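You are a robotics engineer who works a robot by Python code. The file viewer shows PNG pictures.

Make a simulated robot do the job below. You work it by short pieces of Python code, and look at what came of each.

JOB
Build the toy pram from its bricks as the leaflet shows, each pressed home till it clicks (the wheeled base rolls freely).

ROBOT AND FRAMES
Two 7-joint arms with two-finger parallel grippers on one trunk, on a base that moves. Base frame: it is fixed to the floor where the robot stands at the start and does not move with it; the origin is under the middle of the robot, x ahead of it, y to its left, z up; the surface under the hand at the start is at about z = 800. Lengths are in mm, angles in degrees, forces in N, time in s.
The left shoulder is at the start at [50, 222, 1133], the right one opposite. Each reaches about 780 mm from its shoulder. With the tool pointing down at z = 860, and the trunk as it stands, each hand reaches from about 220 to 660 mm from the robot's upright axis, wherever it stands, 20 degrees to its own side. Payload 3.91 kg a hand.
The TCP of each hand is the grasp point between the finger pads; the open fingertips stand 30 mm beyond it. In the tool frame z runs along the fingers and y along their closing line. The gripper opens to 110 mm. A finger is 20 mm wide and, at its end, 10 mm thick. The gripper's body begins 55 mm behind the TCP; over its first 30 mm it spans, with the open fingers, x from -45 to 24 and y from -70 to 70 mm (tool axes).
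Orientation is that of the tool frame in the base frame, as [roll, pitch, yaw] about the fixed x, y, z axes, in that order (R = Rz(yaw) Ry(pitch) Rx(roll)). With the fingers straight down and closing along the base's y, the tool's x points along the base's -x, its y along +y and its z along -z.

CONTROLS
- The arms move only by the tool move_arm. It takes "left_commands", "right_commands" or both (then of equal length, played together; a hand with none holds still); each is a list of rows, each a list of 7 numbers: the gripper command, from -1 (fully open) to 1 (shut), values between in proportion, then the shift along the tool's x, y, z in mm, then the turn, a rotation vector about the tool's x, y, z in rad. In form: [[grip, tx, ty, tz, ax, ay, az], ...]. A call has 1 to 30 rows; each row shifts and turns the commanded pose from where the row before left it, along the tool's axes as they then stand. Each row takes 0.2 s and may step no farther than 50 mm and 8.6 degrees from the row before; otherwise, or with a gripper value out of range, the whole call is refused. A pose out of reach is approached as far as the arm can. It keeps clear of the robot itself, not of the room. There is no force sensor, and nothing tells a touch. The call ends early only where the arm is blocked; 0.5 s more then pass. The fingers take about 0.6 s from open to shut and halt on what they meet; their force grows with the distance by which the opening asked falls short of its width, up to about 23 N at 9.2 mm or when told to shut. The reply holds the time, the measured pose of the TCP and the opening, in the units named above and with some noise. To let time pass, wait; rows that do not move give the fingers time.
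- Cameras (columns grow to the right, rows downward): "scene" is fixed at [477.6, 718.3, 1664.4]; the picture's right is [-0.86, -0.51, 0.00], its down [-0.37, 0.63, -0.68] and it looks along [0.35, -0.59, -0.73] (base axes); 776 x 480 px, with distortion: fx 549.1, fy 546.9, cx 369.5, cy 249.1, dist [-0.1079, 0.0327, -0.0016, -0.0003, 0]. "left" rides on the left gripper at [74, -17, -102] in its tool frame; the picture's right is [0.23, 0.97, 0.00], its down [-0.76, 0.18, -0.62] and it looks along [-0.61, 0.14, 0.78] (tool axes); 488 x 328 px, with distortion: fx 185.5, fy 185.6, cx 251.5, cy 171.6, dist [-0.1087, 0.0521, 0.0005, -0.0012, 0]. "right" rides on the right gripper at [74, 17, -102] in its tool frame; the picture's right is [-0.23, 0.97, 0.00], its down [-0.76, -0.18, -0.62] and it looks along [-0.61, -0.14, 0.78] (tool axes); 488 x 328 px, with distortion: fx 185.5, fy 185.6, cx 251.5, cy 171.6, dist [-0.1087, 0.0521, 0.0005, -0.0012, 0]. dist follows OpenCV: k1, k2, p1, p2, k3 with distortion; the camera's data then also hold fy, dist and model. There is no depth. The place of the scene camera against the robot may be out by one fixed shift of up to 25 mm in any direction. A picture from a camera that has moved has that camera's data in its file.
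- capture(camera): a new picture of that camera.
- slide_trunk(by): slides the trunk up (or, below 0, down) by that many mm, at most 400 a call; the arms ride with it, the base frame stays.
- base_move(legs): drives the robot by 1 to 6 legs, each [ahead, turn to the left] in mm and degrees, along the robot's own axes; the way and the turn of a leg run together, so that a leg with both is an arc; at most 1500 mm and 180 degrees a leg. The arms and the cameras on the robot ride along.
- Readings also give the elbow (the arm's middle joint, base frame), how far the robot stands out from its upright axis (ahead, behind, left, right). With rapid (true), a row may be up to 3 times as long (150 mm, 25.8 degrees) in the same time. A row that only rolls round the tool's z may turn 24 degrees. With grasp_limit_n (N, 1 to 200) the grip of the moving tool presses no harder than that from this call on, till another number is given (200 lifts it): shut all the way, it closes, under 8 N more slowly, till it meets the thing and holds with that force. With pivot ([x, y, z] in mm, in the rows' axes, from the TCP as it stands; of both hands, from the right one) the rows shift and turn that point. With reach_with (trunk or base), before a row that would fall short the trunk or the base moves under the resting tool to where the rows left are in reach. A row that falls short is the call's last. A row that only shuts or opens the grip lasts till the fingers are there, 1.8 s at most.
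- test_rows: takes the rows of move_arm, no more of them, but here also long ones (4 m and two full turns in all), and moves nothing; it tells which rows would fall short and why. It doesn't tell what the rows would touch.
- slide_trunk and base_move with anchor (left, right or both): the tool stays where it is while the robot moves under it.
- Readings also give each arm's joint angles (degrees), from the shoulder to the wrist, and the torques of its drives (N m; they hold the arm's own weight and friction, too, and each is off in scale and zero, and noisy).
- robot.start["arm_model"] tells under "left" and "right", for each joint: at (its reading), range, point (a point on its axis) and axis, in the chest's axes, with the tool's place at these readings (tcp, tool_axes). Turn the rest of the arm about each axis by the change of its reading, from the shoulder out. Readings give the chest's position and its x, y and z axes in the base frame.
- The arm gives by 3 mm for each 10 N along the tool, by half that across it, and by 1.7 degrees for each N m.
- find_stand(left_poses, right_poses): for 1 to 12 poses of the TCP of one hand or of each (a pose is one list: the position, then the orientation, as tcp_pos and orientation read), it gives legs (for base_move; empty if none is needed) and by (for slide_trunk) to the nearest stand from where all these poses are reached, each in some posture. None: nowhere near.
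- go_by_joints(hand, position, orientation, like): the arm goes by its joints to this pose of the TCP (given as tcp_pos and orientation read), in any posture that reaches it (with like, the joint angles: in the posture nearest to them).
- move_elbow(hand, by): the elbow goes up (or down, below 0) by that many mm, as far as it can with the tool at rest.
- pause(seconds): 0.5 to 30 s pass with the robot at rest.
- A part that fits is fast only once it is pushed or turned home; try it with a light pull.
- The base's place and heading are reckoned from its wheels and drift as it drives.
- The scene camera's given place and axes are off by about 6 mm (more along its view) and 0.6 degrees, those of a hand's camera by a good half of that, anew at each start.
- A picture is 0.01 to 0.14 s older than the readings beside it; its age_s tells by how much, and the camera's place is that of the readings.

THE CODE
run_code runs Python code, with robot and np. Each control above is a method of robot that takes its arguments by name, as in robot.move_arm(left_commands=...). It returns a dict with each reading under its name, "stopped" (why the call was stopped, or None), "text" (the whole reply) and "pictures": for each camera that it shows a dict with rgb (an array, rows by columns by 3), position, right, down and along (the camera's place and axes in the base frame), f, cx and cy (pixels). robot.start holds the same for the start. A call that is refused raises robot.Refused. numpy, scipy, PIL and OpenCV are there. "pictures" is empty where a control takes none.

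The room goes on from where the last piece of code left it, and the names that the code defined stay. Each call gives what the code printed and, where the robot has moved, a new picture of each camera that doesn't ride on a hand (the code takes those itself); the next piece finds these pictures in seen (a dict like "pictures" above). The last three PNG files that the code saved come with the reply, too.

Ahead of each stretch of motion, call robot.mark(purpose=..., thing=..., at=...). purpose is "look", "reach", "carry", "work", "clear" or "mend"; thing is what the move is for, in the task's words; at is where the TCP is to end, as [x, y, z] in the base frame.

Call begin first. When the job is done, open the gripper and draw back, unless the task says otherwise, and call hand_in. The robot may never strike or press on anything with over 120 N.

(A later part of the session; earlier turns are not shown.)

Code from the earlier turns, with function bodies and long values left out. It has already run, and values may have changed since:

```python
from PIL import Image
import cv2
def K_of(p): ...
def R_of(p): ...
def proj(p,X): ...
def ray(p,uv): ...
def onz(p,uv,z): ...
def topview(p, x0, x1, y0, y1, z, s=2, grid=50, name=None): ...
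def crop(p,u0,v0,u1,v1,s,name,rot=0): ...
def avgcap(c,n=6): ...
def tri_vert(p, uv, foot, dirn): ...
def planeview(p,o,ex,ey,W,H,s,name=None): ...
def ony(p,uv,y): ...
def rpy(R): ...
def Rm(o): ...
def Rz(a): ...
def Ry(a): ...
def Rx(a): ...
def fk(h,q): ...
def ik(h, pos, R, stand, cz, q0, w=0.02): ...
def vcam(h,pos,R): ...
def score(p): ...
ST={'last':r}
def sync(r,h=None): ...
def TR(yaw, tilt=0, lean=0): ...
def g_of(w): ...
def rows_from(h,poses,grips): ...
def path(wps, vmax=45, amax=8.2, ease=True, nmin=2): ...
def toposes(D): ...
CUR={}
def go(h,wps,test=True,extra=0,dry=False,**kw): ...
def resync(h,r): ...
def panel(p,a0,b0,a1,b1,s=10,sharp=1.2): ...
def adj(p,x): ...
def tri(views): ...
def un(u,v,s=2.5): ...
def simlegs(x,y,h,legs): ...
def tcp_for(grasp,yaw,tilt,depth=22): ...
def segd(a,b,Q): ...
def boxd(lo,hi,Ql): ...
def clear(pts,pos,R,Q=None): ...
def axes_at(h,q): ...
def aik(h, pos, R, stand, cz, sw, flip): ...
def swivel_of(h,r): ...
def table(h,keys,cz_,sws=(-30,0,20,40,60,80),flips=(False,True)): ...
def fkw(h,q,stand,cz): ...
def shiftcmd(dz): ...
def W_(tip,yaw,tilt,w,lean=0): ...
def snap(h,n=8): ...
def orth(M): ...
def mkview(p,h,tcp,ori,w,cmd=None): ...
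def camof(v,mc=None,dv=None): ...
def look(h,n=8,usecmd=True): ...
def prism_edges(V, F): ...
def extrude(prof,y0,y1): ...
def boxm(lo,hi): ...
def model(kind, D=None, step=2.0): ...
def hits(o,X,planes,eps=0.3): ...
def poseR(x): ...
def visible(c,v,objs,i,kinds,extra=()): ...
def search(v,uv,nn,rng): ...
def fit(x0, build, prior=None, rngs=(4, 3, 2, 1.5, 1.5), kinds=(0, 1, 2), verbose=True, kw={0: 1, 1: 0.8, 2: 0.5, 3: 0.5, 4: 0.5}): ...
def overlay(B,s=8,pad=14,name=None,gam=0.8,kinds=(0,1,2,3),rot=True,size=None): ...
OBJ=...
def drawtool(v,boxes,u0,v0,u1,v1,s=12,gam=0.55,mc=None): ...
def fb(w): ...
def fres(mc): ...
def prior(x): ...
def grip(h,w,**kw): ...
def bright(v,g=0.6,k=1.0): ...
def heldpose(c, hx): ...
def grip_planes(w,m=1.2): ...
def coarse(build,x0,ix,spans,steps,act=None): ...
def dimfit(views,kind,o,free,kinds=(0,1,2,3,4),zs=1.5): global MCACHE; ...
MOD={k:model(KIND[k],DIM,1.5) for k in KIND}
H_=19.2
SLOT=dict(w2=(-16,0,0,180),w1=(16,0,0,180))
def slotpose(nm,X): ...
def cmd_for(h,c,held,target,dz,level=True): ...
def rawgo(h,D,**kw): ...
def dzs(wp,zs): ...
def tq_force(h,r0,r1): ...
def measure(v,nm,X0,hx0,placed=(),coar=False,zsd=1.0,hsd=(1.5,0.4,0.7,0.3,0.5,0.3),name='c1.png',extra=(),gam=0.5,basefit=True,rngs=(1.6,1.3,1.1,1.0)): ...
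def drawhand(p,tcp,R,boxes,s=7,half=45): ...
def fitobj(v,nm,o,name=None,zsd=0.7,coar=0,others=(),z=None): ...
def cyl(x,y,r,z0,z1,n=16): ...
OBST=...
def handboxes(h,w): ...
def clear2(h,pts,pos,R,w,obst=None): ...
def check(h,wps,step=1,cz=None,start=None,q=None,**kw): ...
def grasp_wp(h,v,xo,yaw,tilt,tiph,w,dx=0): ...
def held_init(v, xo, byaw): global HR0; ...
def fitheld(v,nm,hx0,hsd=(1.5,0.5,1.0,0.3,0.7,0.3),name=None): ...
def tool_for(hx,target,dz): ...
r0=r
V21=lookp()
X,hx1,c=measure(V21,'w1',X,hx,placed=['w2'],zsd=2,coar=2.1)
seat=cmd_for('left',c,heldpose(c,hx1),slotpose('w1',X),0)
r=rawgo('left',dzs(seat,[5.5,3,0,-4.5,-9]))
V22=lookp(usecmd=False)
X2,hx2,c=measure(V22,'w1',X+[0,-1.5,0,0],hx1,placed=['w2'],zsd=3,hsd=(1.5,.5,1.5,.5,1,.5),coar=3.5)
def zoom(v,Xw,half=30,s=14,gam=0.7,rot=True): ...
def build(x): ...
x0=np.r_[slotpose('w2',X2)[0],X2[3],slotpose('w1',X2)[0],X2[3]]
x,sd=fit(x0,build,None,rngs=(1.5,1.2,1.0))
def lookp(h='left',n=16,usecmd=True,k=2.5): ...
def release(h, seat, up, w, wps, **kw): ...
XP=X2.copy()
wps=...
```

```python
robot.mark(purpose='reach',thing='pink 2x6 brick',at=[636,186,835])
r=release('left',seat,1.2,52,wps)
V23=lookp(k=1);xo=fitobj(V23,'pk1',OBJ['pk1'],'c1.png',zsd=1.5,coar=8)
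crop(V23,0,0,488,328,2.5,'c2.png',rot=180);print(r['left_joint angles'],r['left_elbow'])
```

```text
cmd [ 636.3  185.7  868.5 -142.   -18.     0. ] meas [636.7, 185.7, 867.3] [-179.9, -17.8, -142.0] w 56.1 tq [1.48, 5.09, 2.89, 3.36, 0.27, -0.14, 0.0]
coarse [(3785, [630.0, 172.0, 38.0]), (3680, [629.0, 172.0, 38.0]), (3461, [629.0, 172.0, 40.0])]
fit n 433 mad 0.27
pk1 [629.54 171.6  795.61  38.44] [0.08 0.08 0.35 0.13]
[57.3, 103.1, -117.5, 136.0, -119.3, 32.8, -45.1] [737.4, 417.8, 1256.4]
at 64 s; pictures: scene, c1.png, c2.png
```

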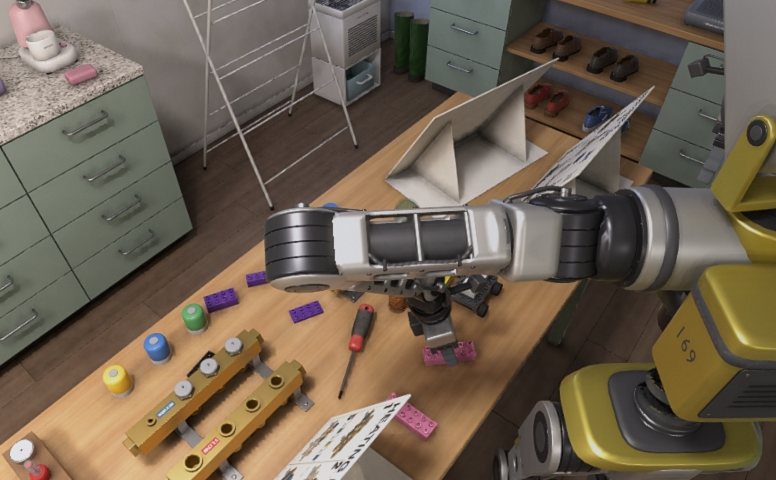

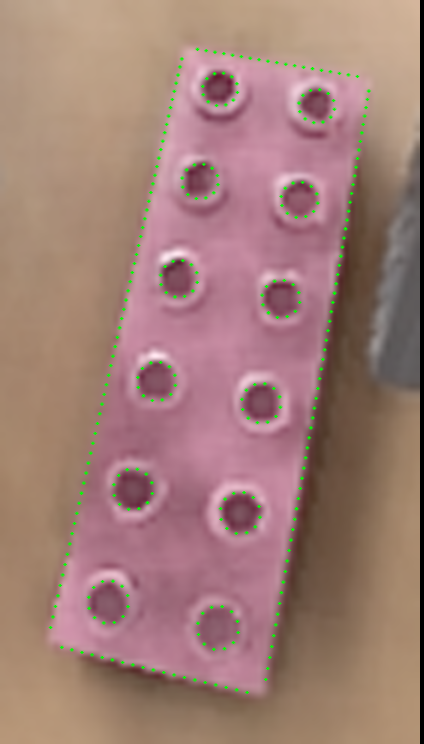

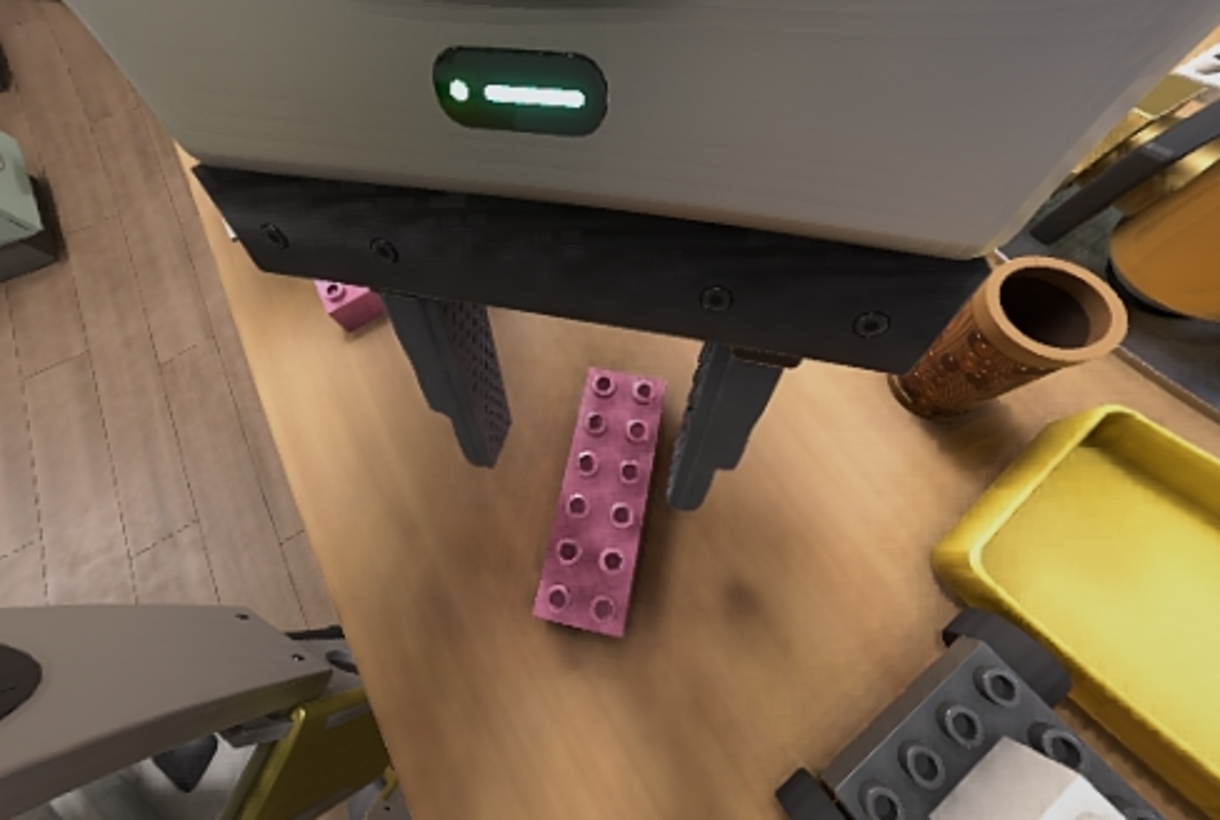

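```python
SLOT.update(pk1=(0,-16,H_,180),pk2=(0,16,H_,0))
wp=grasp_wp('left',V23,xo,xo[3]-180,-18,10.2,50,dx=1.5);print(np.round(wp,2))
mid=list(wp);mid[2]+=17
r=go('left',[mid,wp],vmax=22);r=grip('left',-1);print(r['left_tcp_pos'],r['left_orientation'],r['left_grip_width'])
V24=lookp(k=1);hx0=held_init(V24,[xo[0],xo[1],796],xo[3]-180);hx=fitheld(V24,'pk1',hx0,name='c1.png')
hov=tool_for(hx,slotpose('pk1',XP),14);print(np.round(hov,1))
wps=[W_([634,166,840],-139,-18,-1),W_([655,120,876],-120,-18,-1),W_([668,50,880],-98,-18,-1),hov]
check('left',wps);go('left',wps,dry=True);
```

```text
[ 635.21  176.56  834.52 -141.59  -18.      0.      0.09]
[635.1, 177.1, 835.3] [-179.9, -17.8, -141.5] 31.1
fit n 339 mad 0.33
held [-5.83  0.16 39.1   0.05  0.23 -0.03] [0.18 0.13 0.33 0.28 0.5  0.17] from [-5.08  0.3  39.73  0.    0.    0.  ]
[670.8  22.9 900.7 -93.3 -17.7  -0.    1. ]
[ 638.  175.  855. -140.  -18.] [  57.   99. -118.  134. -122.   32.  -39.] e 0.0 elb [ 750.  402. 1244.] [('dirty', 68), ('tray', 94)]
[ 648.  161.  886. -134.  -18.] [  60.  103. -113.  138. -117.   36.  -37.] e 0.0 elb [ 738.  417. 1255.] [('dirty', 78), ('tray', 86)]
[ 655.  143.  900. -126.  -18.] [  63.  103. -112.  139. -117.   39.  -27.] e 0.0 elb [ 738.  417. 1253.] [('dirty', 71), ('tray', 77)]
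[ 661.  124.  905. -118.  -18.] [  65.  101. -111.  139. -120.   41.  -14.] e 0.0 elb [ 745.  409. 1246.] [('dirty', 66), ('tray', 67)]
[ 664.  104.  907. -111.  -18.] [  67.   97. -111.  139. -124.   43.   -0.] e 0.0 elb [ 755.  395. 1238.] [('tray', 60), ('dirty', 64)]
[ 668.   80.  908. -103.  -18.] [  69.   92. -110.  139. -128.   46.   14.] e 0.0 elb [ 767.  375. 1228.] [('tray', 58), ('dirty', 68)]
[670.  43. 906. -96. -18.] [  70.   84. -108.  136. -130.   50.   28.] e 0.0 elb [ 784.  337. 1214.] [('tray', 55), ('dirty', 82)]
[671.  23. 901. -93. -18.] [  70.   79. -107.  133. -130.   51.   33.] e 0.0 elb [ 792.  314. 1205.] [('tray', 49), ('filter', 87)]
8 every row is in reach
at 66 s; pictures: scene, c1.png
```

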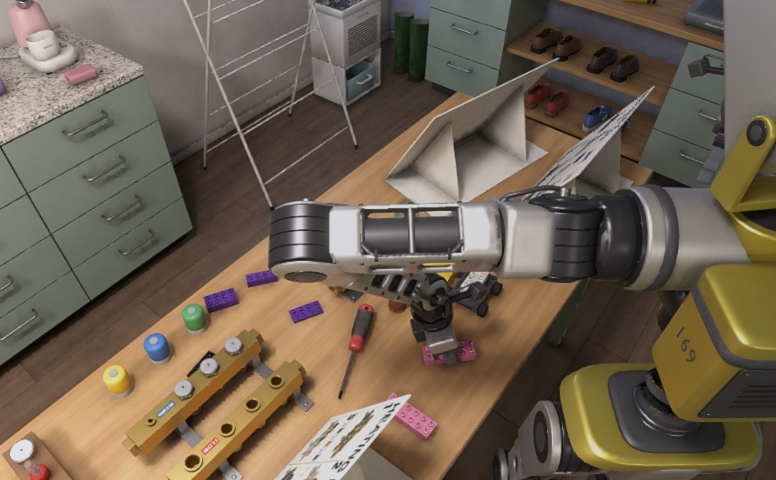

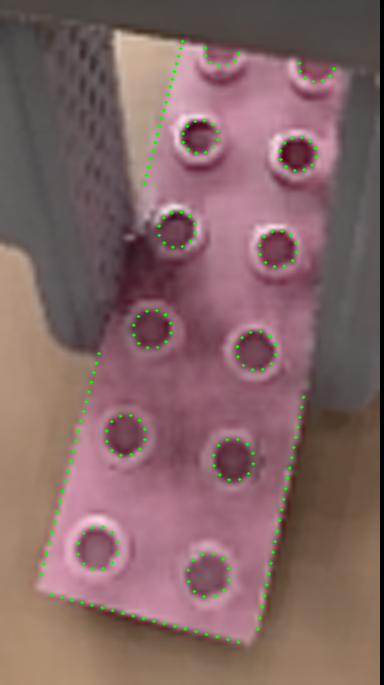

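```python
robot.mark(purpose='carry',thing='pink 2x6 brick',at=[671,23,887])
r=go('left',wps);r0=r;print(r['left_tcp_pos'],r['left_orientation'],r['left_grip_width'])
V25=lookp();X,hx1,c=measure(V25,'pk1',XP,hx,placed=['w2','w1'],zsd=1,coar=6)
wp=cmd_for('left',c,heldpose(c,hx1),slotpose('pk1',X),7);print(np.round(wp,2))
```

```text
[671.5, 21.7, 900.9] [-179.9, -17.7, -93.4] 31.1
coarse [(1616, [654.5, 14.3, 86.7]), (1544, [653.8, 14.3, 88.2]), (1525, [653.8, 15.0, 88.2])]
fit n 479 mad 0.28
pram [654.67  14.01 827.94  86.72] [0.36 0.24 0.87 0.47] held [-5.73  0.17 38.91  0.1   0.21 -0.13] [0.17 0.13 0.3  0.27 0.4  0.16]
brick minus slot [ 0.28  3.05 15.21] rot needed [-0.02  0.1  -0.03]
[670.56  19.9  892.45 -93.29 -17.73  -0.14   1.  ]
at 68 s; pictures: scene, c1.png
```

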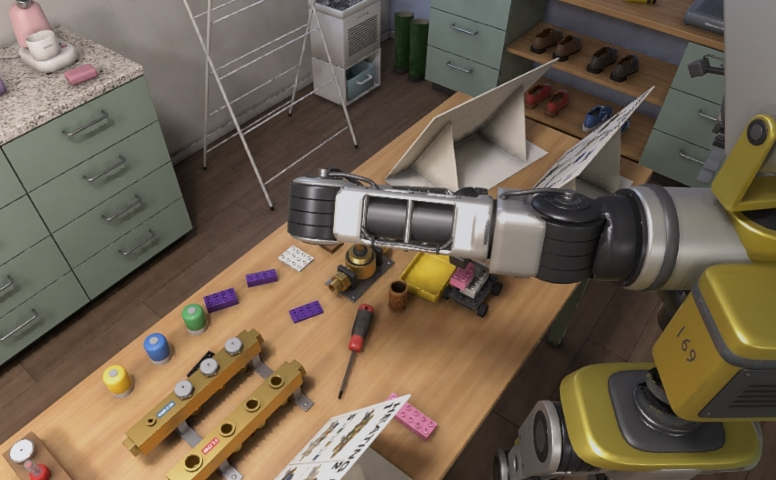

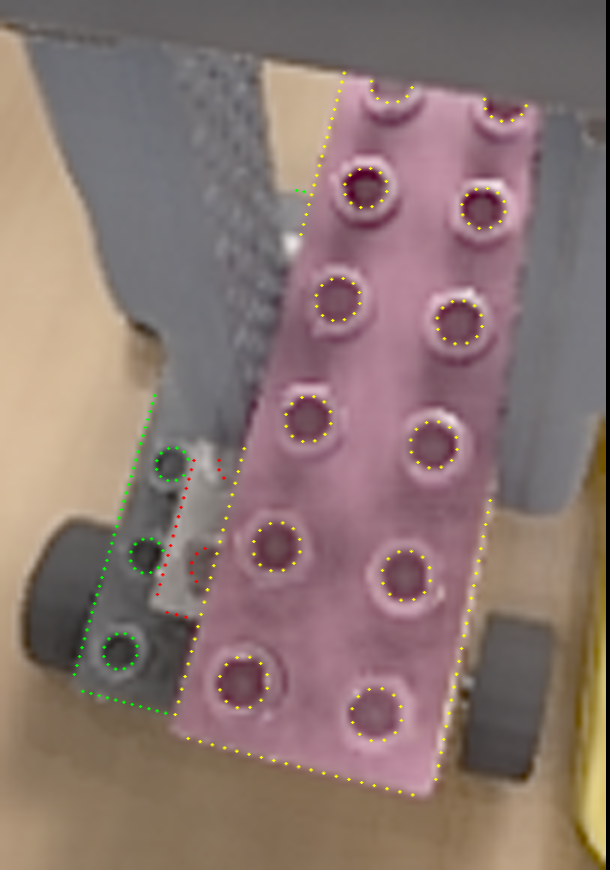

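```python
r=go('left',[wp],vmax=6);r0=r;print(r['left_tcp_pos'],r['left_orientation'])
V26=lookp();X,hx1,c=measure(V26,'pk1',X,hx1,placed=['w2','w1'],zsd=0.7,coar=2.1)
seat=cmd_for('left',c,heldpose(c,hx1),slotpose('pk1',X),0);print(np.round(seat,2))
```

```text
[670.2, 18.7, 892.1] [-179.9, -17.7, -93.4]
coarse [(2215, [653.3, 13.3, 86.7]), (2081, [653.3, 14.0, 86.7]), (1956, [654.0, 13.3, 86.7])]
fit n 493 mad 0.32
pram [653.44  13.44 827.69  86.4 ] [0.29 0.2  0.56 0.42] held [-5.67  0.11 38.83  0.13  0.26 -0.16] [0.17 0.13 0.3  0.27 0.4  0.16]
brick minus slot [0.67 0.43 7.02] rot needed [ 0.03  0.12 -0.36]
[670.01  19.45 885.44 -93.62 -17.71  -0.27   1.  ]
at 69 s; pictures: scene, c1.png
```

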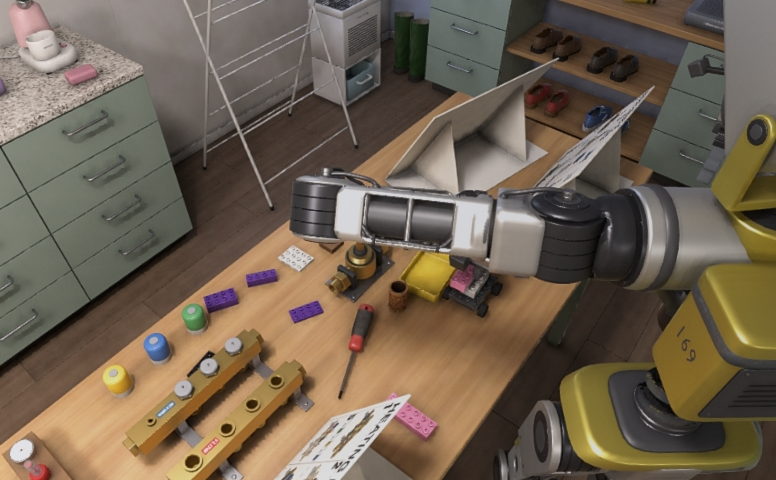

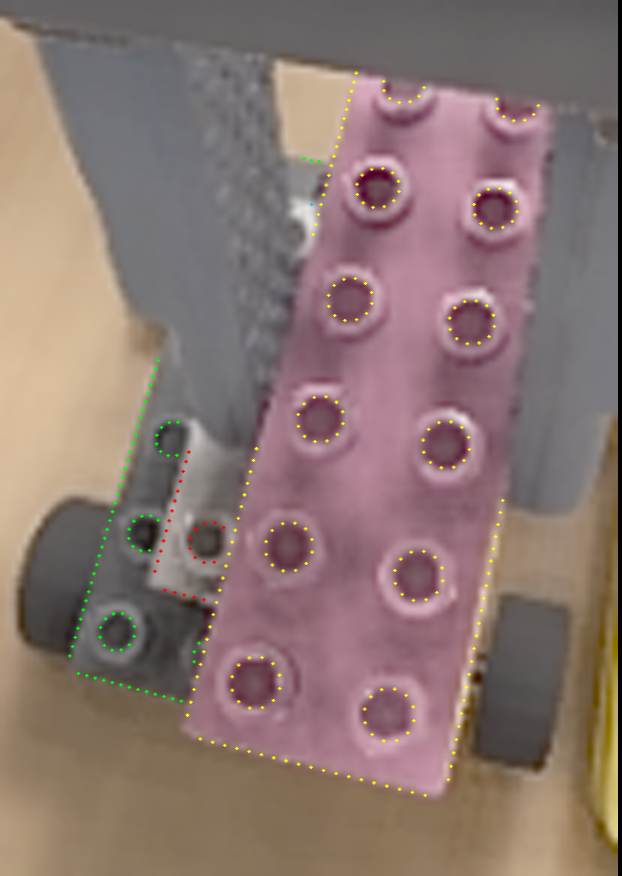

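```python
seat[0]+=0.15;seat[3]=-93.45;seat[5]=-0.15
robot.mark(purpose='work',thing='pink 2x6 brick',at=[round(a) for a in seat[:3]])
r=rawgo('left',dzs(seat,[5.5,3,0,-5,-10]));print('force',tq_force('left',r0,r))
V27=lookp(usecmd=False);X2,hx2,c=measure(V27,'pk1',X+[0,-3,0,0],hx1,placed=['w2','w1'],zsd=2,hsd=(1.5,.5,1.5,1,1,.5),coar=3.5)
cmd_for('left',c,heldpose(c,hx2),slotpose('pk1',X2),0);print(V26['raw'][0],V27['raw'][0])
```

```text
cmd [670.2  19.4 875.4 -93.4 -17.7  -0.2] meas [669.9, 14.8, 886.3] [179.7, -18.5, -93.4] w 31.2 tq [-2.01, 1.37, -2.66, -0.96, 0.45, 1.01, -0.2]
force [ -0.9   -1.06 -29.06]
coarse [(1977, [653.4, 9.0, 86.4]), (1879, [652.7, 9.0, 86.4]), (1582, [653.4, 9.7, 86.4])]
fit n 495 mad 0.29
pram [653.31   9.08 827.87  86.53] [0.33 0.19 0.7  0.42] held [-5.71  0.07 38.78  0.19  0.21 -0.1 ] [0.2  0.22 0.33 0.6  0.57 0.23]
brick minus slot [ 0.48 -0.08  1.67] rot needed [ 0.85 -0.14 -0.12]
[[670.89  19.11 893.33]
 [670.2   18.7  892.1 ]
 [670.56  19.9  892.45]] [[670.94  15.09 888.35]
 [669.9   14.8  886.3 ]]
at 70 s; pictures: scene, c1.png
```

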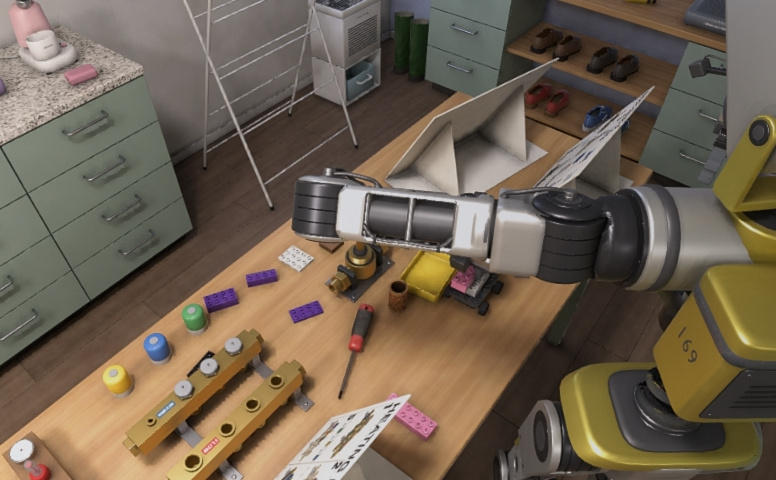

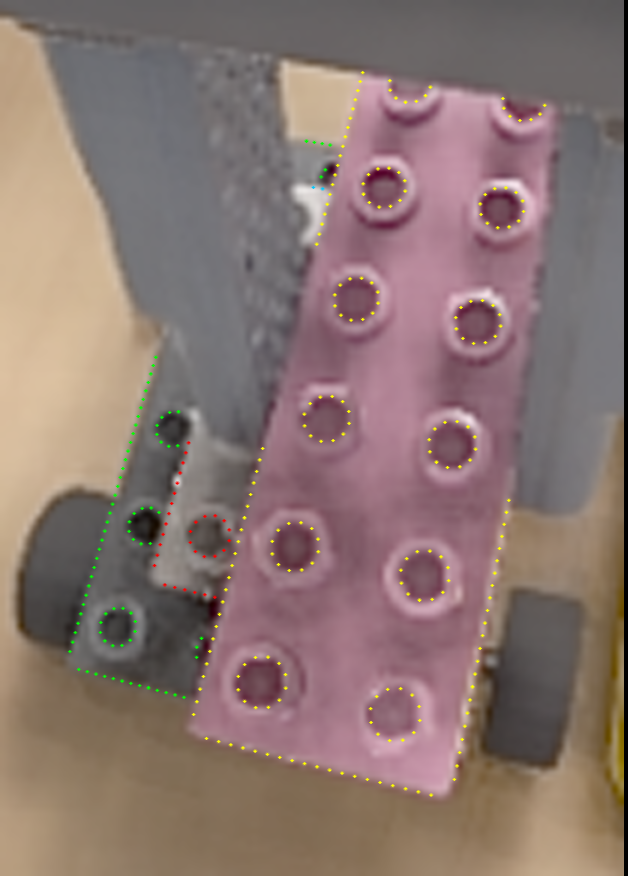

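```python
ZB=1.7
for k in list(SLOT): SLOT[k]=(SLOT[k][0],SLOT[k][1],SLOT[k][2]+ZB,SLOT[k][3])
XP=X2.copy();XP[2]=828.1;XP[0]=653.8;XP[3]=86.6
OBST['screw']=np.array([[757+(820-757)*t,360+(160-360)*t,803 if t<0.5 else 825] for t in np.linspace(0,1,30)])
OBJ['pk2']=[632,330,-6]
wps=[W_([671,16,886],-93.4,-16,54),W_([685,110,878],-94,-8,60),W_([690,230,845],-95,2,105),W_([660,305,832],-96,4,110),W_([632,328,829],-96,4,110)]
st=dzs(seat,[2.0])[0];st[1]-=3
q=check('left',wps,start=st);check('left',[W_([632,330,805],-96,4,110)],start=wps[-1],q=q);
```

```text
[671.  21. 909. -93. -17.] [  74.   79. -109.  133. -127.   53.   31.] e 0.0 elb [ 791.  311. 1210.] [('tray', 56), ('filter', 87)]
[678.  62. 913. -94. -12.] [  74.   86. -110.  136. -124.   56.   25.] e 0.0 elb [ 780.  344. 1220.] [('dirty', 57), ('tray', 59)]
[685. 106. 909. -94.  -9.] [  72.   93. -111.  138. -123.   56.   19.] e 0.0 elb [ 763.  379. 1230.] [('dirty', 29), ('tray', 60)]
[687. 150. 900. -94.  -5.] [  70.   99. -113.  139. -124.   56.   14.] e 0.0 elb [ 747.  404. 1241.] [('dirty', 23), ('tray', 74)]
[689. 192. 886. -95.  -0.] [  66.  103. -116.  138. -127.   55.   11.] e 0.0 elb [ 734.  419. 1250.] [('dirty', 48), ('screw', 66)]
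[690. 235. 874. -95.   2.] [  63.  108. -119.  137. -131.   51.    7.] e 0.0 elb [ 719.  435. 1263.] [('screw', 44), ('dirty', 86)]
[676. 277. 866. -96.   4.] [  60.  113. -125.  137. -138.   46.    7.] e 0.0 elb [ 703.  448. 1277.] [('screw', 51), ('heat', 84)]
[650. 313. 861. -96.   4.] [  60.  117. -134.  138. -149.   42.    9.] e 0.0 elb [ 684.  462. 1286.] [('heat', 50), ('screw', 59)]
[632. 326. 859. -96.   4.] [  62.  119. -140.  139. -155.   42.   11.] e 0.0 elb [ 674.  469. 1287.] [('heat', 33), ('screw', 71)]
[632. 327. 847. -96.   4.] [  64.  117. -144.  137. -157.   41.   14.] e 0.0 elb [ 681.  466. 1276.] [('heat', 29), ('screw', 67)]
[632. 328. 835. -96.   4.] [  63.  112. -145.  135. -162.   40.   21.] e 0.0 elb [ 700.  452. 1269.] [('heat', 29), ('screw', 65)]
at 70 s; pictures: none, as the robot has not moved
```

```python
stand=(290.0,160.0,-60.0);cz=1232.6
print('swivel now',swivel_of('left',ST['last']))
for tilt in [-4,0,4,10,20,30]:
  for z in [805,828]:
    d=W_([632,330,z],-96,tilt,110);s=f'{tilt} {z} '
    for sw in [0,15,30,45,60]:
        o=aik('left',d[:3],TR(*d[3:6]),stand,cz,sw,False)
        s+=f'| {sw}: m{o[0]:.0f} {o[1][[0,1,2,3,4,6]].round().astype(int).tolist()} c{clear2("left",o[2],np.array(d[:3]),TR(*d[3:6]),110)[0][1]} '
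    print(s)
```

```text
swivel now 16.222584765073854
-4 805 | 0: m-5 [-71, 4, 41, 133, -135, -64] c-4 | 15: m-13 [-79, 14, 36, 133, -133, -54] c-18 | 30: m-8 [93, 155, -148, 133, -134, -42] c-26 | 45: m-3 [84, 143, -150, 133, -138, -28] c-21 | 60: m-3 [75, 131, -150, 133, -147, -10] c-8 
-4 828 | 0: m-7 [-73, 3, 44, 137, -132, -64] c-6 | 15: m-16 [-82, 14, 40, 137, -130, -54] c-13 | 30: m-8 [89, 155, -143, 137, -131, -43] c-13 | 45: m2 [79, 144, -145, 137, -135, -30] c-6 | 60: m3 [69, 133, -144, 137, -144, -12] c4 
0 805 | 0: m-5 [-71, 6, 38, 135, -140, -58] c3 | 15: m-13 [-79, 17, 34, 135, -139, -47] c-12 | 30: m-4 [93, 151, -149, 135, -140, -35] c-19 | 45: m-4 [85, 140, -151, 135, -143, -21] c-12 | 60: m-3 [75, 128, -150, 135, -151, -3] c2 
0 828 | 0: m-7 [-73, 6, 42, 139, -137, -58] c2 | 15: m-16 [-82, 17, 38, 139, -136, -47] c-5 | 30: m-5 [89, 152, -145, 139, -137, -35] c-5 | 45: m1 [80, 141, -146, 139, -141, -22] c3 | 60: m4 [69, 130, -143, 139, -148, -5] c14 
4 805 | 0: m-5 [-71, 9, 35, 136, -146, -52] c9 | 15: m-12 [-78, 20, 31, 136, -144, -40] c-8 | 30: m-5 [94, 148, -152, 136, -145, -28] c-14 | 45: m-6 [86, 136, -153, 136, -147, -14] c-5 | 60: m-4 [76, 123, -151, 136, -153, 3] c13 
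4 828 | 0: m-7 [-73, 9, 39, 140, -143, -52] c9 | 15: m-13 [99, 160, -145, 140, -141, -40] c0 | 30: m-2 [90, 149, -147, 140, -142, -28] c1 | 45: m0 [81, 137, -147, 140, -145, -14] c11 | 60: m4 [69, 125, -143, 140, -151, 2] c25 
10 805 | 0: m-4 [-70, 14, 30, 137, -153, -43] c12 | 15: m-7 [103, 154, -154, 137, -150, -31] c-7 | 30: m-9 [96, 141, -156, 137, -150, -18] c-9 | 45: m-9 [88, 128, -156, 137, -151, -4] c7 | 60: m-6 [77, 116, -153, 137, -154, 11] c30 
10 828 | 0: m-6 [-72, 14, 33, 141, -150, -43] c13 | 15: m-7 [100, 154, -149, 141, -148, -31] c3 | 30: m-4 [92, 142, -151, 141, -147, -18] c7 | 45: m-2 [82, 130, -149, 141, -148, -5] c22 | 60: m3 [68, 118, -143, 141, -152, 10] c41 
20 805 | 0: m-1 [-67, 27, 20, 137, -160, -27] c-1 | 15: m-6 [-72, 40, 17, 137, -155, -14] c-18 | 30: m-11 [-77, 53, 15, 137, -152, -2] c3 | 45: m-18 [-84, 66, 14, 137, -150, 11] c36 | 60: m-10 [81, 101, -157, 137, -150, 24] c65 
20 828 | 0: m-3 [-69, 27, 23, 141, -157, -27] c2 | 15: m-10 [-76, 40, 21, 141, -153, -14] c-4 | 30: m-12 [97, 127, -159, 141, -150, -2] c17 | 45: m-8 [86, 114, -155, 141, -148, 11] c47 | 60: m3 [62, 103, -137, 141, -148, 24] c68 
30 805 | 0: m5 [-60, 41, 7, 135, -159, -11] c-35 | 15: m4 [-62, 54, 2, 135, -152, 2] c-4 | 30: m5 [-61, 68, -5, 135, -146, 14] c41 | 45: m9 [-49, 81, -23, 135, -142, 25] c66 | 60: m-3 [73, 83, -150, 135, -140, 36] c66 
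30 828 | 0: m3 [-63, 41, 11, 139, -157, -11] c-24 | 15: m-1 [-67, 55, 8, 139, -150, 2] c7 | 30: m-4 [-70, 69, 5, 139, -144, 14] c49 | 45: m-9 [-75, 83, 4, 139, -141, 25] c72 | 60: m-6 [-72, 96, -4, 139, -139, 36] c72
at 70 s; pictures: none, as the robot has not moved
```

```python
for tilt in [4,10,14,20]:
  for z in [805,828]:
    d=W_([632,330,z],-96,tilt,110);s=f'{tilt} {z} '
    for sw in [62,70,80,90]:
        o=aik('left',d[:3],TR(*d[3:6]),stand,cz,sw,False)
        s+=f'| {sw}: m{o[0]:.0f} {o[1][[0,1,2,3,4,6]].round().astype(int).tolist()} c{clear2("left",o[2],np.array(d[:3]),TR(*d[3:6]),110)[0][1]} '
    print(s)
def testpath(h,wps,start=None,**kw):
    D=path([start or CUR[h]]+[list(x) for x in wps],**kw)
    if start is not None: D=np.r_[[start],D]
    ps,gs=toposes(D[:30]);print(len(D),robot.test_rows(**{h+'_commands':rows_from(h,ps,gs)})['text'])
for tl in [10,15]:
    wps=[W_([671,16,886],-93.4,-16,54),W_([683,110,878],-94,-8,60),W_([695,230,845],-95,3,105),W_([665,305,830],-96,tl-1,110),W_([632,329,827],-96,tl,110)]
    testpath('left',wps+[W_([632,330,806],-96,tl,110)],start=st)
```

```text
4 805 | 62: m-3 [74, 122, -150, 136, -154, 5] c15 | 70: m0 [66, 116, -147, 136, -159, 15] c25 | 80: m-2 [51, 108, -137, 136, -166, 29] c35 | 90: m-11 [24, 103, -114, 136, -175, 45] c35 
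4 828 | 62: m4 [67, 124, -143, 140, -152, 4] c27 | 70: m4 [57, 118, -138, 140, -157, 14] c34 | 80: m-1 [41, 112, -127, 140, -165, 29] c37 | 90: m-11 [17, 108, -108, 140, -175, 44] c37 
10 805 | 62: m-5 [75, 114, -152, 137, -155, 13] c33 | 70: m2 [64, 108, -145, 137, -158, 22] c44 | 80: m2 [39, 102, -124, 137, -162, 34] c53 | 90: m-4 [168, 80, 102, 137, -168, 47] c53 
10 828 | 62: m3 [66, 116, -142, 141, -153, 12] c43 | 70: m3 [53, 111, -133, 141, -156, 21] c51 | 80: m3 [28, 106, -113, 141, -161, 33] c51 | 90: m-4 [172, 75, 98, 141, -168, 47] c51 
14 805 | 62: m-5 [76, 109, -152, 137, -154, 18] c46 | 70: m6 [61, 102, -141, 137, -156, 27] c59 | 80: m5 [13, 97, -98, 137, -159, 38] c60 | 90: m1 [136, 79, 135, 137, -163, 49] c60 
14 828 | 62: m2 [64, 111, -140, 142, -152, 18] c56 | 70: m2 [46, 106, -126, 142, -154, 26] c58 | 80: m2 [9, 102, -94, 142, -158, 37] c58 | 90: m1 [150, 75, 121, 142, -163, 49] c58 
20 805 | 62: m-7 [76, 99, -154, 137, -150, 26] c65 | 70: m7 [23, 94, -104, 137, -151, 34] c65 | 80: m7 [-58, 99, -26, 137, -153, 43] c65 | 90: m-7 [-73, 108, -16, 137, -156, 54] c65 
20 828 | 62: m3 [55, 101, -131, 141, -149, 26] c68 | 70: m3 [14, 98, -93, 141, -150, 33] c68 | 80: m3 [142, 78, 134, 141, -152, 43] c68 | 90: m3 [-59, 109, -29, 141, -156, 54] c68 
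11 every row is in reach
11 every row is in reach
at 70 s; pictures: scene
```

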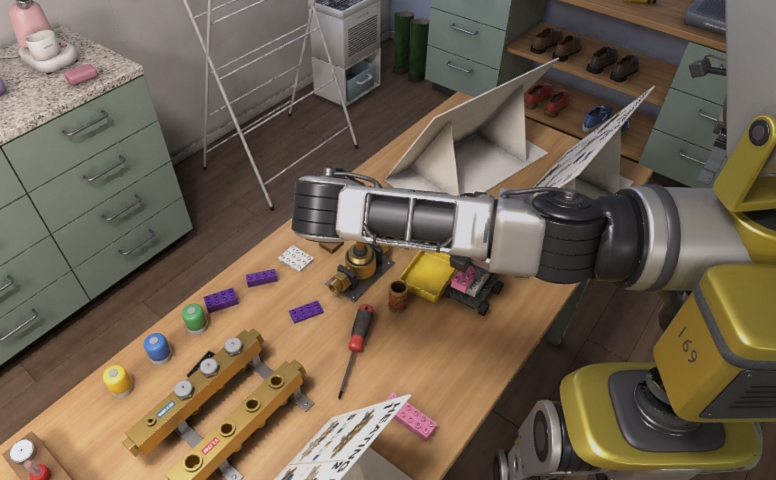

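```python
wps=[W_([671,16,886],-93.4,-16,54),W_([681,110,880],-94,-8,58),W_([695,230,846],-95,3,105),W_([665,303,831],-96,9,110),W_([633,328,827],-96,10,110)]
robot.mark(purpose='reach',thing='pink 2x6 brick',at=[632,325,835])
s2=list(seat);s2[1]-=3
r=release('left',s2,1.8,54,wps);print(r['left_joint angles'],r['left_elbow'])
V28=lookp(k=1);xo=fitobj(V28,'pk2',OBJ['pk2'],'c1.png',zsd=1.5,coar=9)
crop(V28,0,0,488,328,2.5,'c2.png',rot=180)
```

```text
cmd [632.5 322.8 856.5 -96.   10.    0. ] meas [631.9, 323.3, 857.2] [-180.0, 10.0, -95.7] w 107.4 tq [-0.84, 6.02, 1.03, 3.41, 0.2, 0.27, -0.02]
[52.0, 108.4, -133.0, 140.0, -157.4, 48.9, 24.5] [720.8, 433.2, 1278.1]
coarse [(4765, [632.0, 326.0, -8.0]), (4252, [632.0, 327.0, -8.0]), (4133, [631.0, 326.0, -8.0])]
fit n 476 mad 0.25
pk2 [631.59 326.03 797.09  -8.04] [0.08 0.15 0.22 0.13]
at 74 s; pictures: scene, c1.png, c2.png
```

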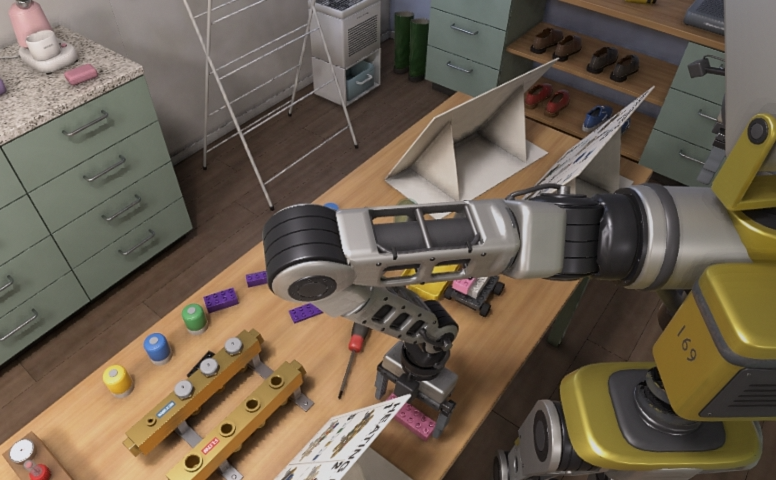

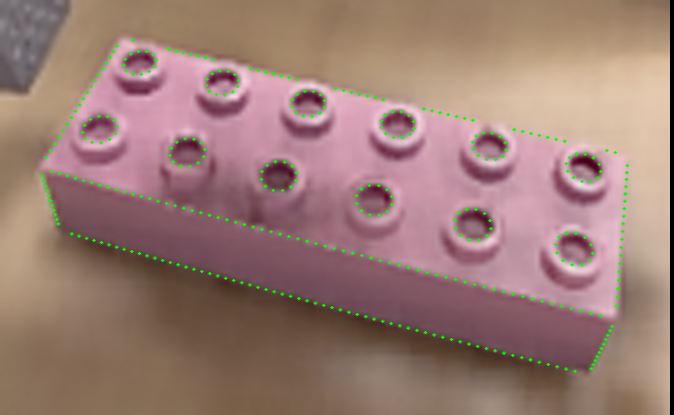

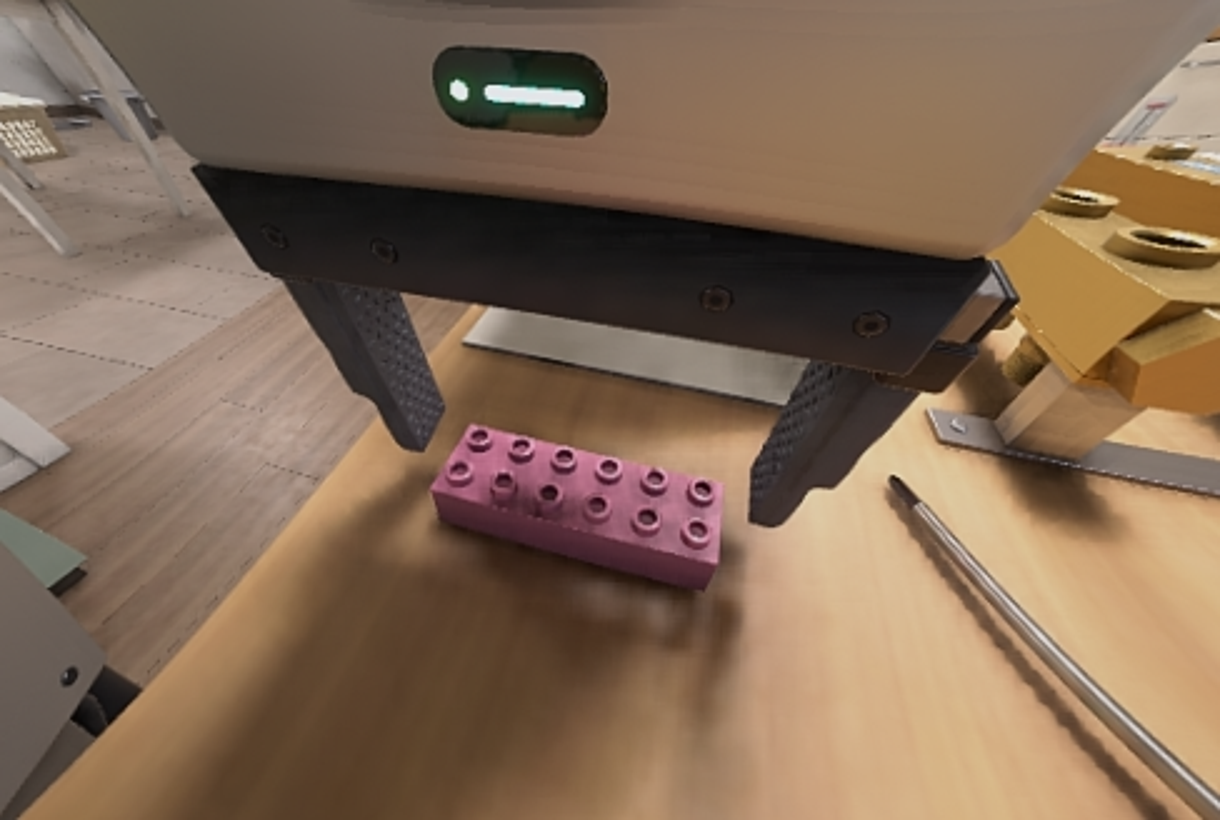

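```python
wp=grasp_wp('left',V28,xo,xo[3]-90,10,6.5,110,dx=2.6);print(np.round(wp,2))
mid=list(wp);mid[2]+=14
r=go('left',[mid,wp],vmax=14);print(r['left_grip_width']);r=grip('left',-1);print(r['left_tcp_pos'],r['left_orientation'],r['left_grip_width'],r['left_joint angles'])
V29=lookp(k=1);hx0=held_init(V29,[xo[0],xo[1],796.8],xo[3]);hx=fitheld(V29,'pk2',hx0,name='c1.png')
XP2=XP.copy();XP2[1]=10
hov=tool_for(hx,slotpose('pk2',XP2),29);hov[0]-=2;print(np.round(hov,1))
wps=[W_([640,318,822],-96,10,-1),W_([680,255,838],-82,9,-1),W_([672,150,872],-45,9,-1),W_([645,55,890],-12,10,-1),hov]
check('left',wps);testpath('left',wps)
```

```text
[630.84 317.77 832.37 -98.18  10.     0.    -1.  ]
107.4
[631.4, 318.0, 833.9] [-179.8, 10.2, -98.3] 94.8 [48.9, 99.1, -133.1, 135.6, -162.2, 48.3, 32.3]
fit n 424 mad 0.28
held [-1.61  0.4  38.59  0.01  0.02 -0.02] [0.23 0.11 0.28 0.23 0.33 0.16] from [-1.73  0.3  37.94  0.    0.    0.  ]
[644.2  10.9 915.7  -3.4  10.1  -0.    1. ]
[640. 313. 852. -96.  10.] [  49.  104. -128.  138. -155.   49.   26.] e 0.0 elb [ 734.  420. 1272.] [('heat', 62), ('screw', 99)]
[668. 280. 862. -89.   9.] [  52.  105. -120.  137. -139.   51.   22.] e 0.0 elb [ 732.  422. 1272.] [('screw', 87), ('heat', 90)]
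[681. 245. 869. -81.   9.] [  57.  102. -115.  136. -129.   56.   26.] e 0.0 elb [ 741.  413. 1261.] [('screw', 85), ('dirty', 88)]
[680. 220. 877. -72.   9.] [  59.   99. -113.  136. -124.   60.   34.] e 0.0 elb [ 749.  403. 1252.] [('dirty', 93), ('screw', 93)]
[679. 197. 886. -64.   9.] [  62.   97. -110.  136. -120.   62.   42.] e 0.0 elb [ 755.  394. 1245.] [('dirty', 86), ('screw', 102)]
[678. 176. 893. -56.   9.] [  64.   94. -109.  135. -116.   64.   50.] e 0.0 elb [ 762.  383. 1239.] [('dirty', 76), ('tray', 102)]
[676. 155. 899. -48.   9.] [  66.   92. -107.  135. -112.   66.   59.] e 0.0 elb [ 769.  371. 1233.] [('dirty', 68), ('tray', 88)]
[673. 133. 905. -40.   9.] [  67.   88. -105.  134. -109.   67.   68.] e 0.0 elb [ 776.  357. 1227.] [('dirty', 63), ('tray', 78)]
[668. 113. 911. -32.   9.] [  69.   85. -104.  133. -107.   68.   78.] e 0.0 elb [ 782.  342. 1222.] [('dirty', 67), ('tray', 77)]
[660.  92. 916. -24.  10.] [  69.   82. -102.  132. -105.   69.   88.] e 0.0 elb [ 788.  325. 1217.] [('dirty', 77), ('tray', 78)]
[653.  67. 919. -16.  10.] [  70.   77. -101.  131. -104.   69.   99.] e 0.0 elb [ 794.  304. 1210.] [('tray', 81), ('dirty', 91)]
[647.  33. 918.  -7.  10.] [  70.   71.  -99.  127. -103.   68.  109.] e 0.0 elb [ 799.  273. 1201.] [('tray', 85), ('filter', 92)]
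[644.  11. 916.  -3.  10.] [  71.   67.  -99.  124. -102.   68.  114.] e 0.0 elb [ 801.  253. 1195.] [('filter', 70), ('tray', 86)]
13 every row is in reach
at 76 s; pictures: scene, c1.png
```

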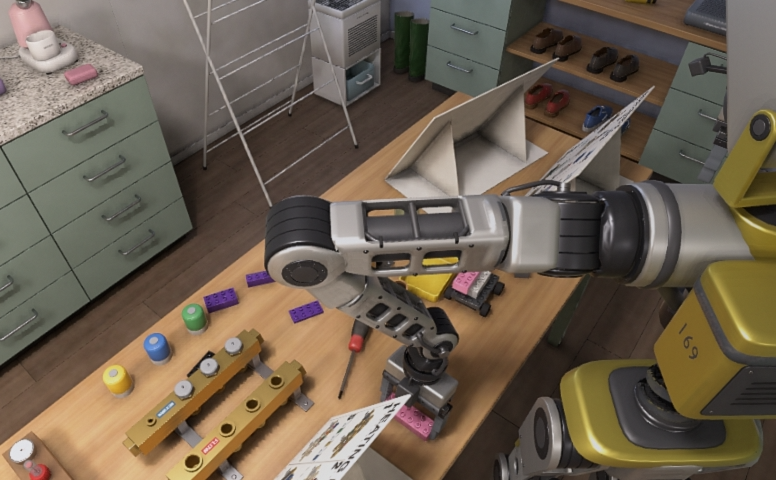

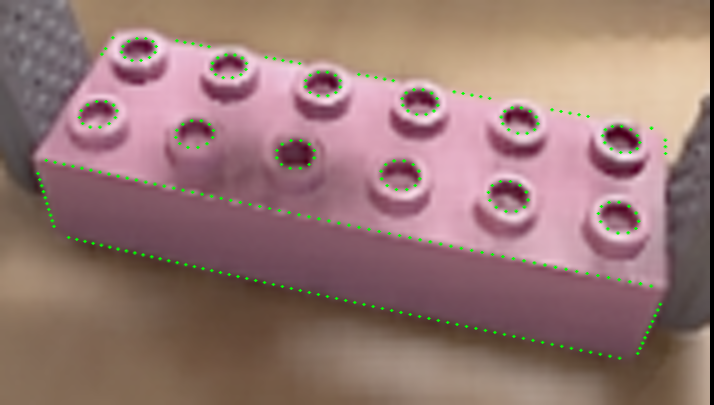

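```python
wps=[W_([640,318,822],-96,10,-1),W_([680,255,842],-82,9,-1),W_([672,150,888],-45,9,-1),W_([643,55,898],-12,10,-1),hov]
robot.mark(purpose='carry',thing='pink 2x6 brick',at=[646,11,887])
r=go('left',wps);r0=r;print(r['left_tcp_pos'],r['left_orientation'],r['left_grip_width'])
V30=lookp(k=1.5);X,hx1,c=measure(V30,'pk2',XP2,hx,placed=['w2','w1','pk1'],zsd=1,coar=6)
wp=cmd_for('left',c,heldpose(c,hx1),slotpose('pk2',X),7);print(np.round(wp,2))
```

```text
[645.3, 8.9, 916.2] [-179.9, 10.1, -3.4] 94.8
coarse [(7739, [649.2, 11.0, 88.1]), (7621, [649.2, 11.7, 86.6]), (7578, [649.9, 11.0, 88.1])]
fit n 1070 mad 0.33
pram [648.75  11.12 826.43  87.44] [0.11 0.07 0.21 0.11] held [-1.58  0.36 38.72 -0.04  0.38 -0.07] [0.19 0.1  0.25 0.23 0.29 0.15]
brick minus slot [ 3.6  -1.66 31.11] rot needed [-0.05  0.39  0.8 ]
[640.85  12.66 891.55  -2.64  10.49  -0.09   1.  ]
at 80 s; pictures: scene, c1.png
```

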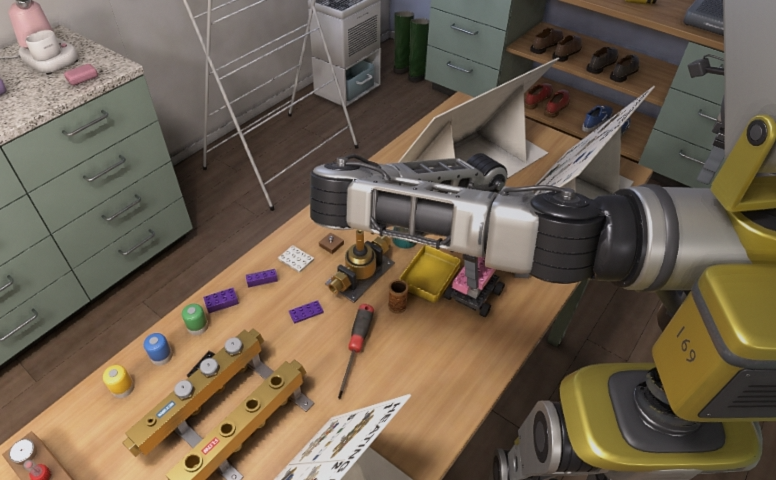

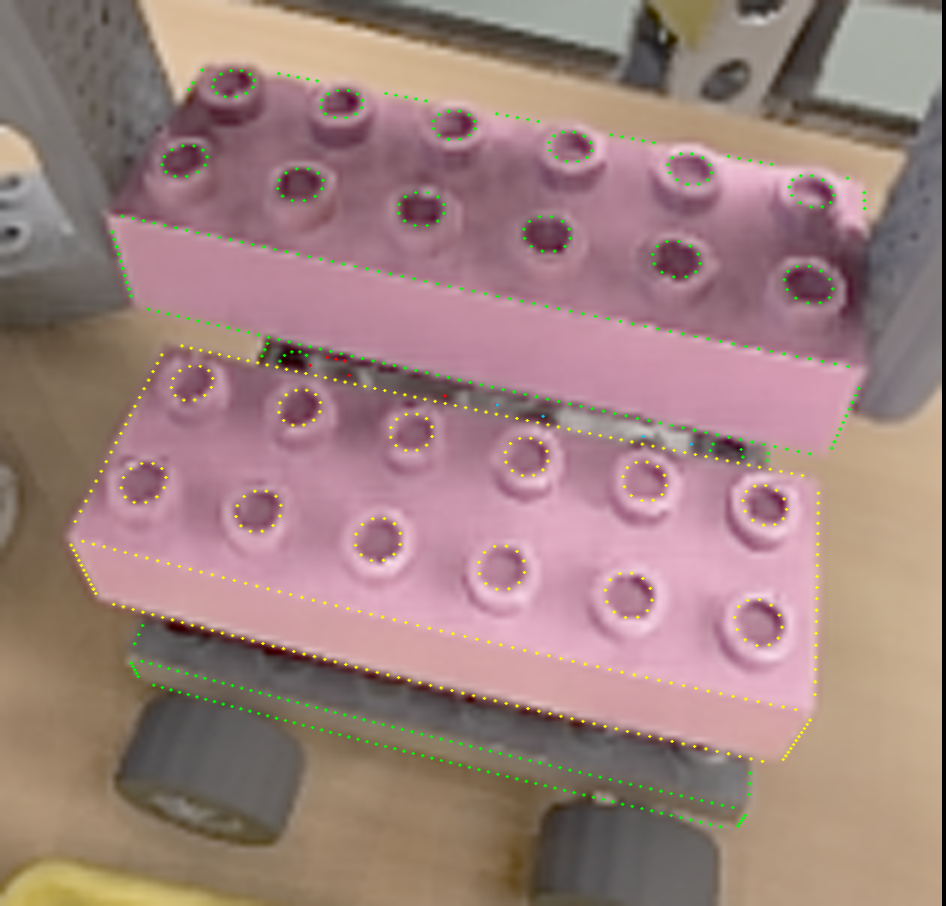

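```python
wp[0]-=0.8;wp[4]=10.3;mid=list(wp);mid[2]+=20;mid[0]-=0.5
r=go('left',[mid,wp],vmax=10);r0=r;print(r['left_tcp_pos'],r['left_orientation'])
V31=lookp(k=1.5);X,hx1,c=measure(V31,'pk2',X,hx1,placed=['w2','w1','pk1'],zsd=1.5,coar=2.1)
seat=cmd_for('left',c,heldpose(c,hx1),slotpose('pk2',X),0);print(np.round(seat,2))
```

```text
[640.3, 12.1, 890.8] [-179.8, 10.0, -2.6]
coarse [(7871, [648.7, 10.4, 87.4]), (7529, [648.7, 11.1, 87.4]), (6777, [648.0, 10.4, 87.4])]
fit n 960 mad 0.41
pram [648.63  10.53 826.41  87.33] [0.09 0.07 0.17 0.11] held [-1.17  0.4  38.53  0.01  0.1  -0.08] [0.28 0.13 0.34 0.24 0.33 0.17]
brick minus slot [0.06 0.89 6.41] rot needed [-0.11  0.01 -0.08]
[640.    11.83 885.14  -2.74  10.3   -0.2    1.  ]
at 81 s; pictures: scene, c1.png
```

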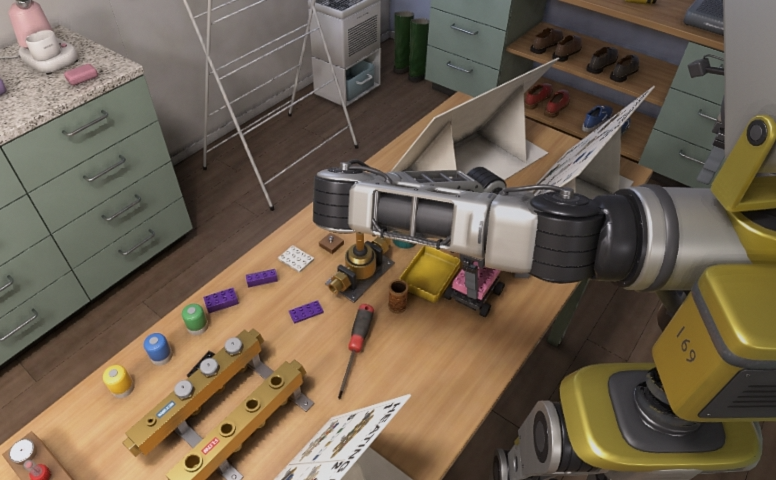

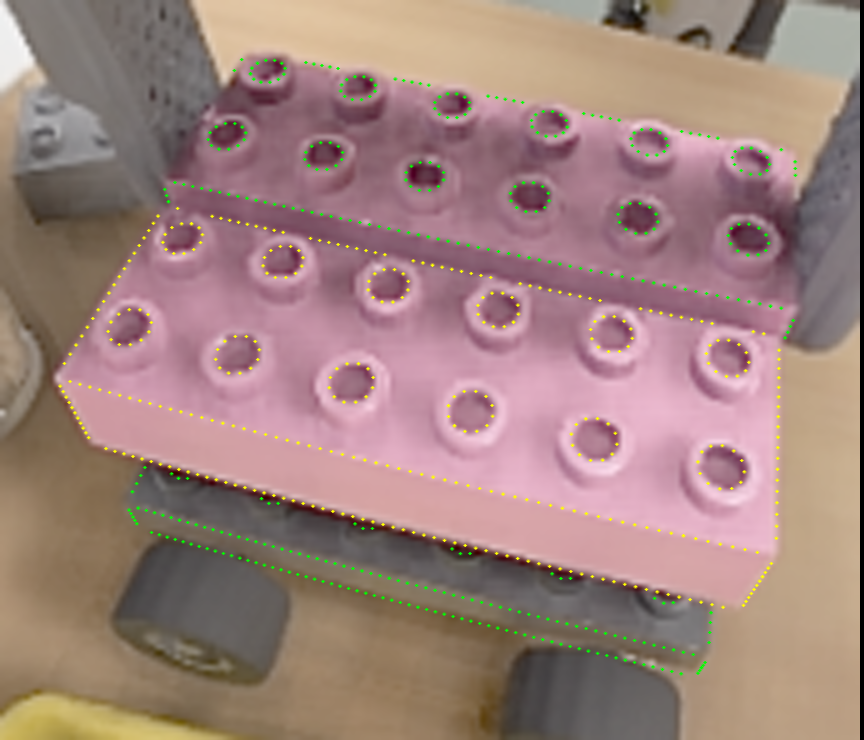

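```python
seat[0]+=0.3
robot.mark(purpose='work',thing='pink 2x6 brick',at=[round(a) for a in seat[:3]])
r=rawgo('left',dzs(seat,[5.3,3,0,-5,-10]));print('force',tq_force('left',r0,r))
V32=lookp(usecmd=False,k=1.5);X2,hx2,c=measure(V32,'pk2',X+[0,-3,0,0],hx1,placed=['w2','w1','pk1'],zsd=2,hsd=(1.5,.5,1.5,1,2,.5),coar=3.5,name=None)
cmd_for('left',c,heldpose(c,hx2),slotpose('pk2',X2),0);print(V31['raw'][0],V32['raw'][0])
Image.fromarray(zoom(V32,[648,7,865],85,6)).save('c1.png')
```

```text
cmd [640.3  11.8 875.1  -2.7  10.3  -0.2] meas [639.9, 8.6, 884.7] [179.4, 10.1, -2.9] w 94.9 tq [2.46, 3.05, 0.04, -0.26, -0.65, 0.17, 0.01]
force [  0.76   0.54 -20.08]
coarse [(7497, [647.9, 7.5, 87.3]), (6748, [647.9, 8.2, 87.3]), (6230, [647.9, 6.8, 87.3])]
fit n 945 mad 0.35
pram [648.48   7.76 827.41  87.03] [0.09 0.06 0.15 0.1 ] held [-1.18  0.4  37.61  0.32  1.76 -0.14] [0.38 0.14 0.42 0.37 0.46 0.26]
brick minus slot [ 0.37 -0.19 -0.16] rot needed [ 0.32  1.76 -0.26]
[[641.7   11.69 891.99]
 [640.3   12.1  890.8 ]
 [640.05  12.66 891.55]] [[641.38   8.99 885.24]
 [639.9    8.6  884.7 ]]
at 82 s; pictures: scene, c1.png
```

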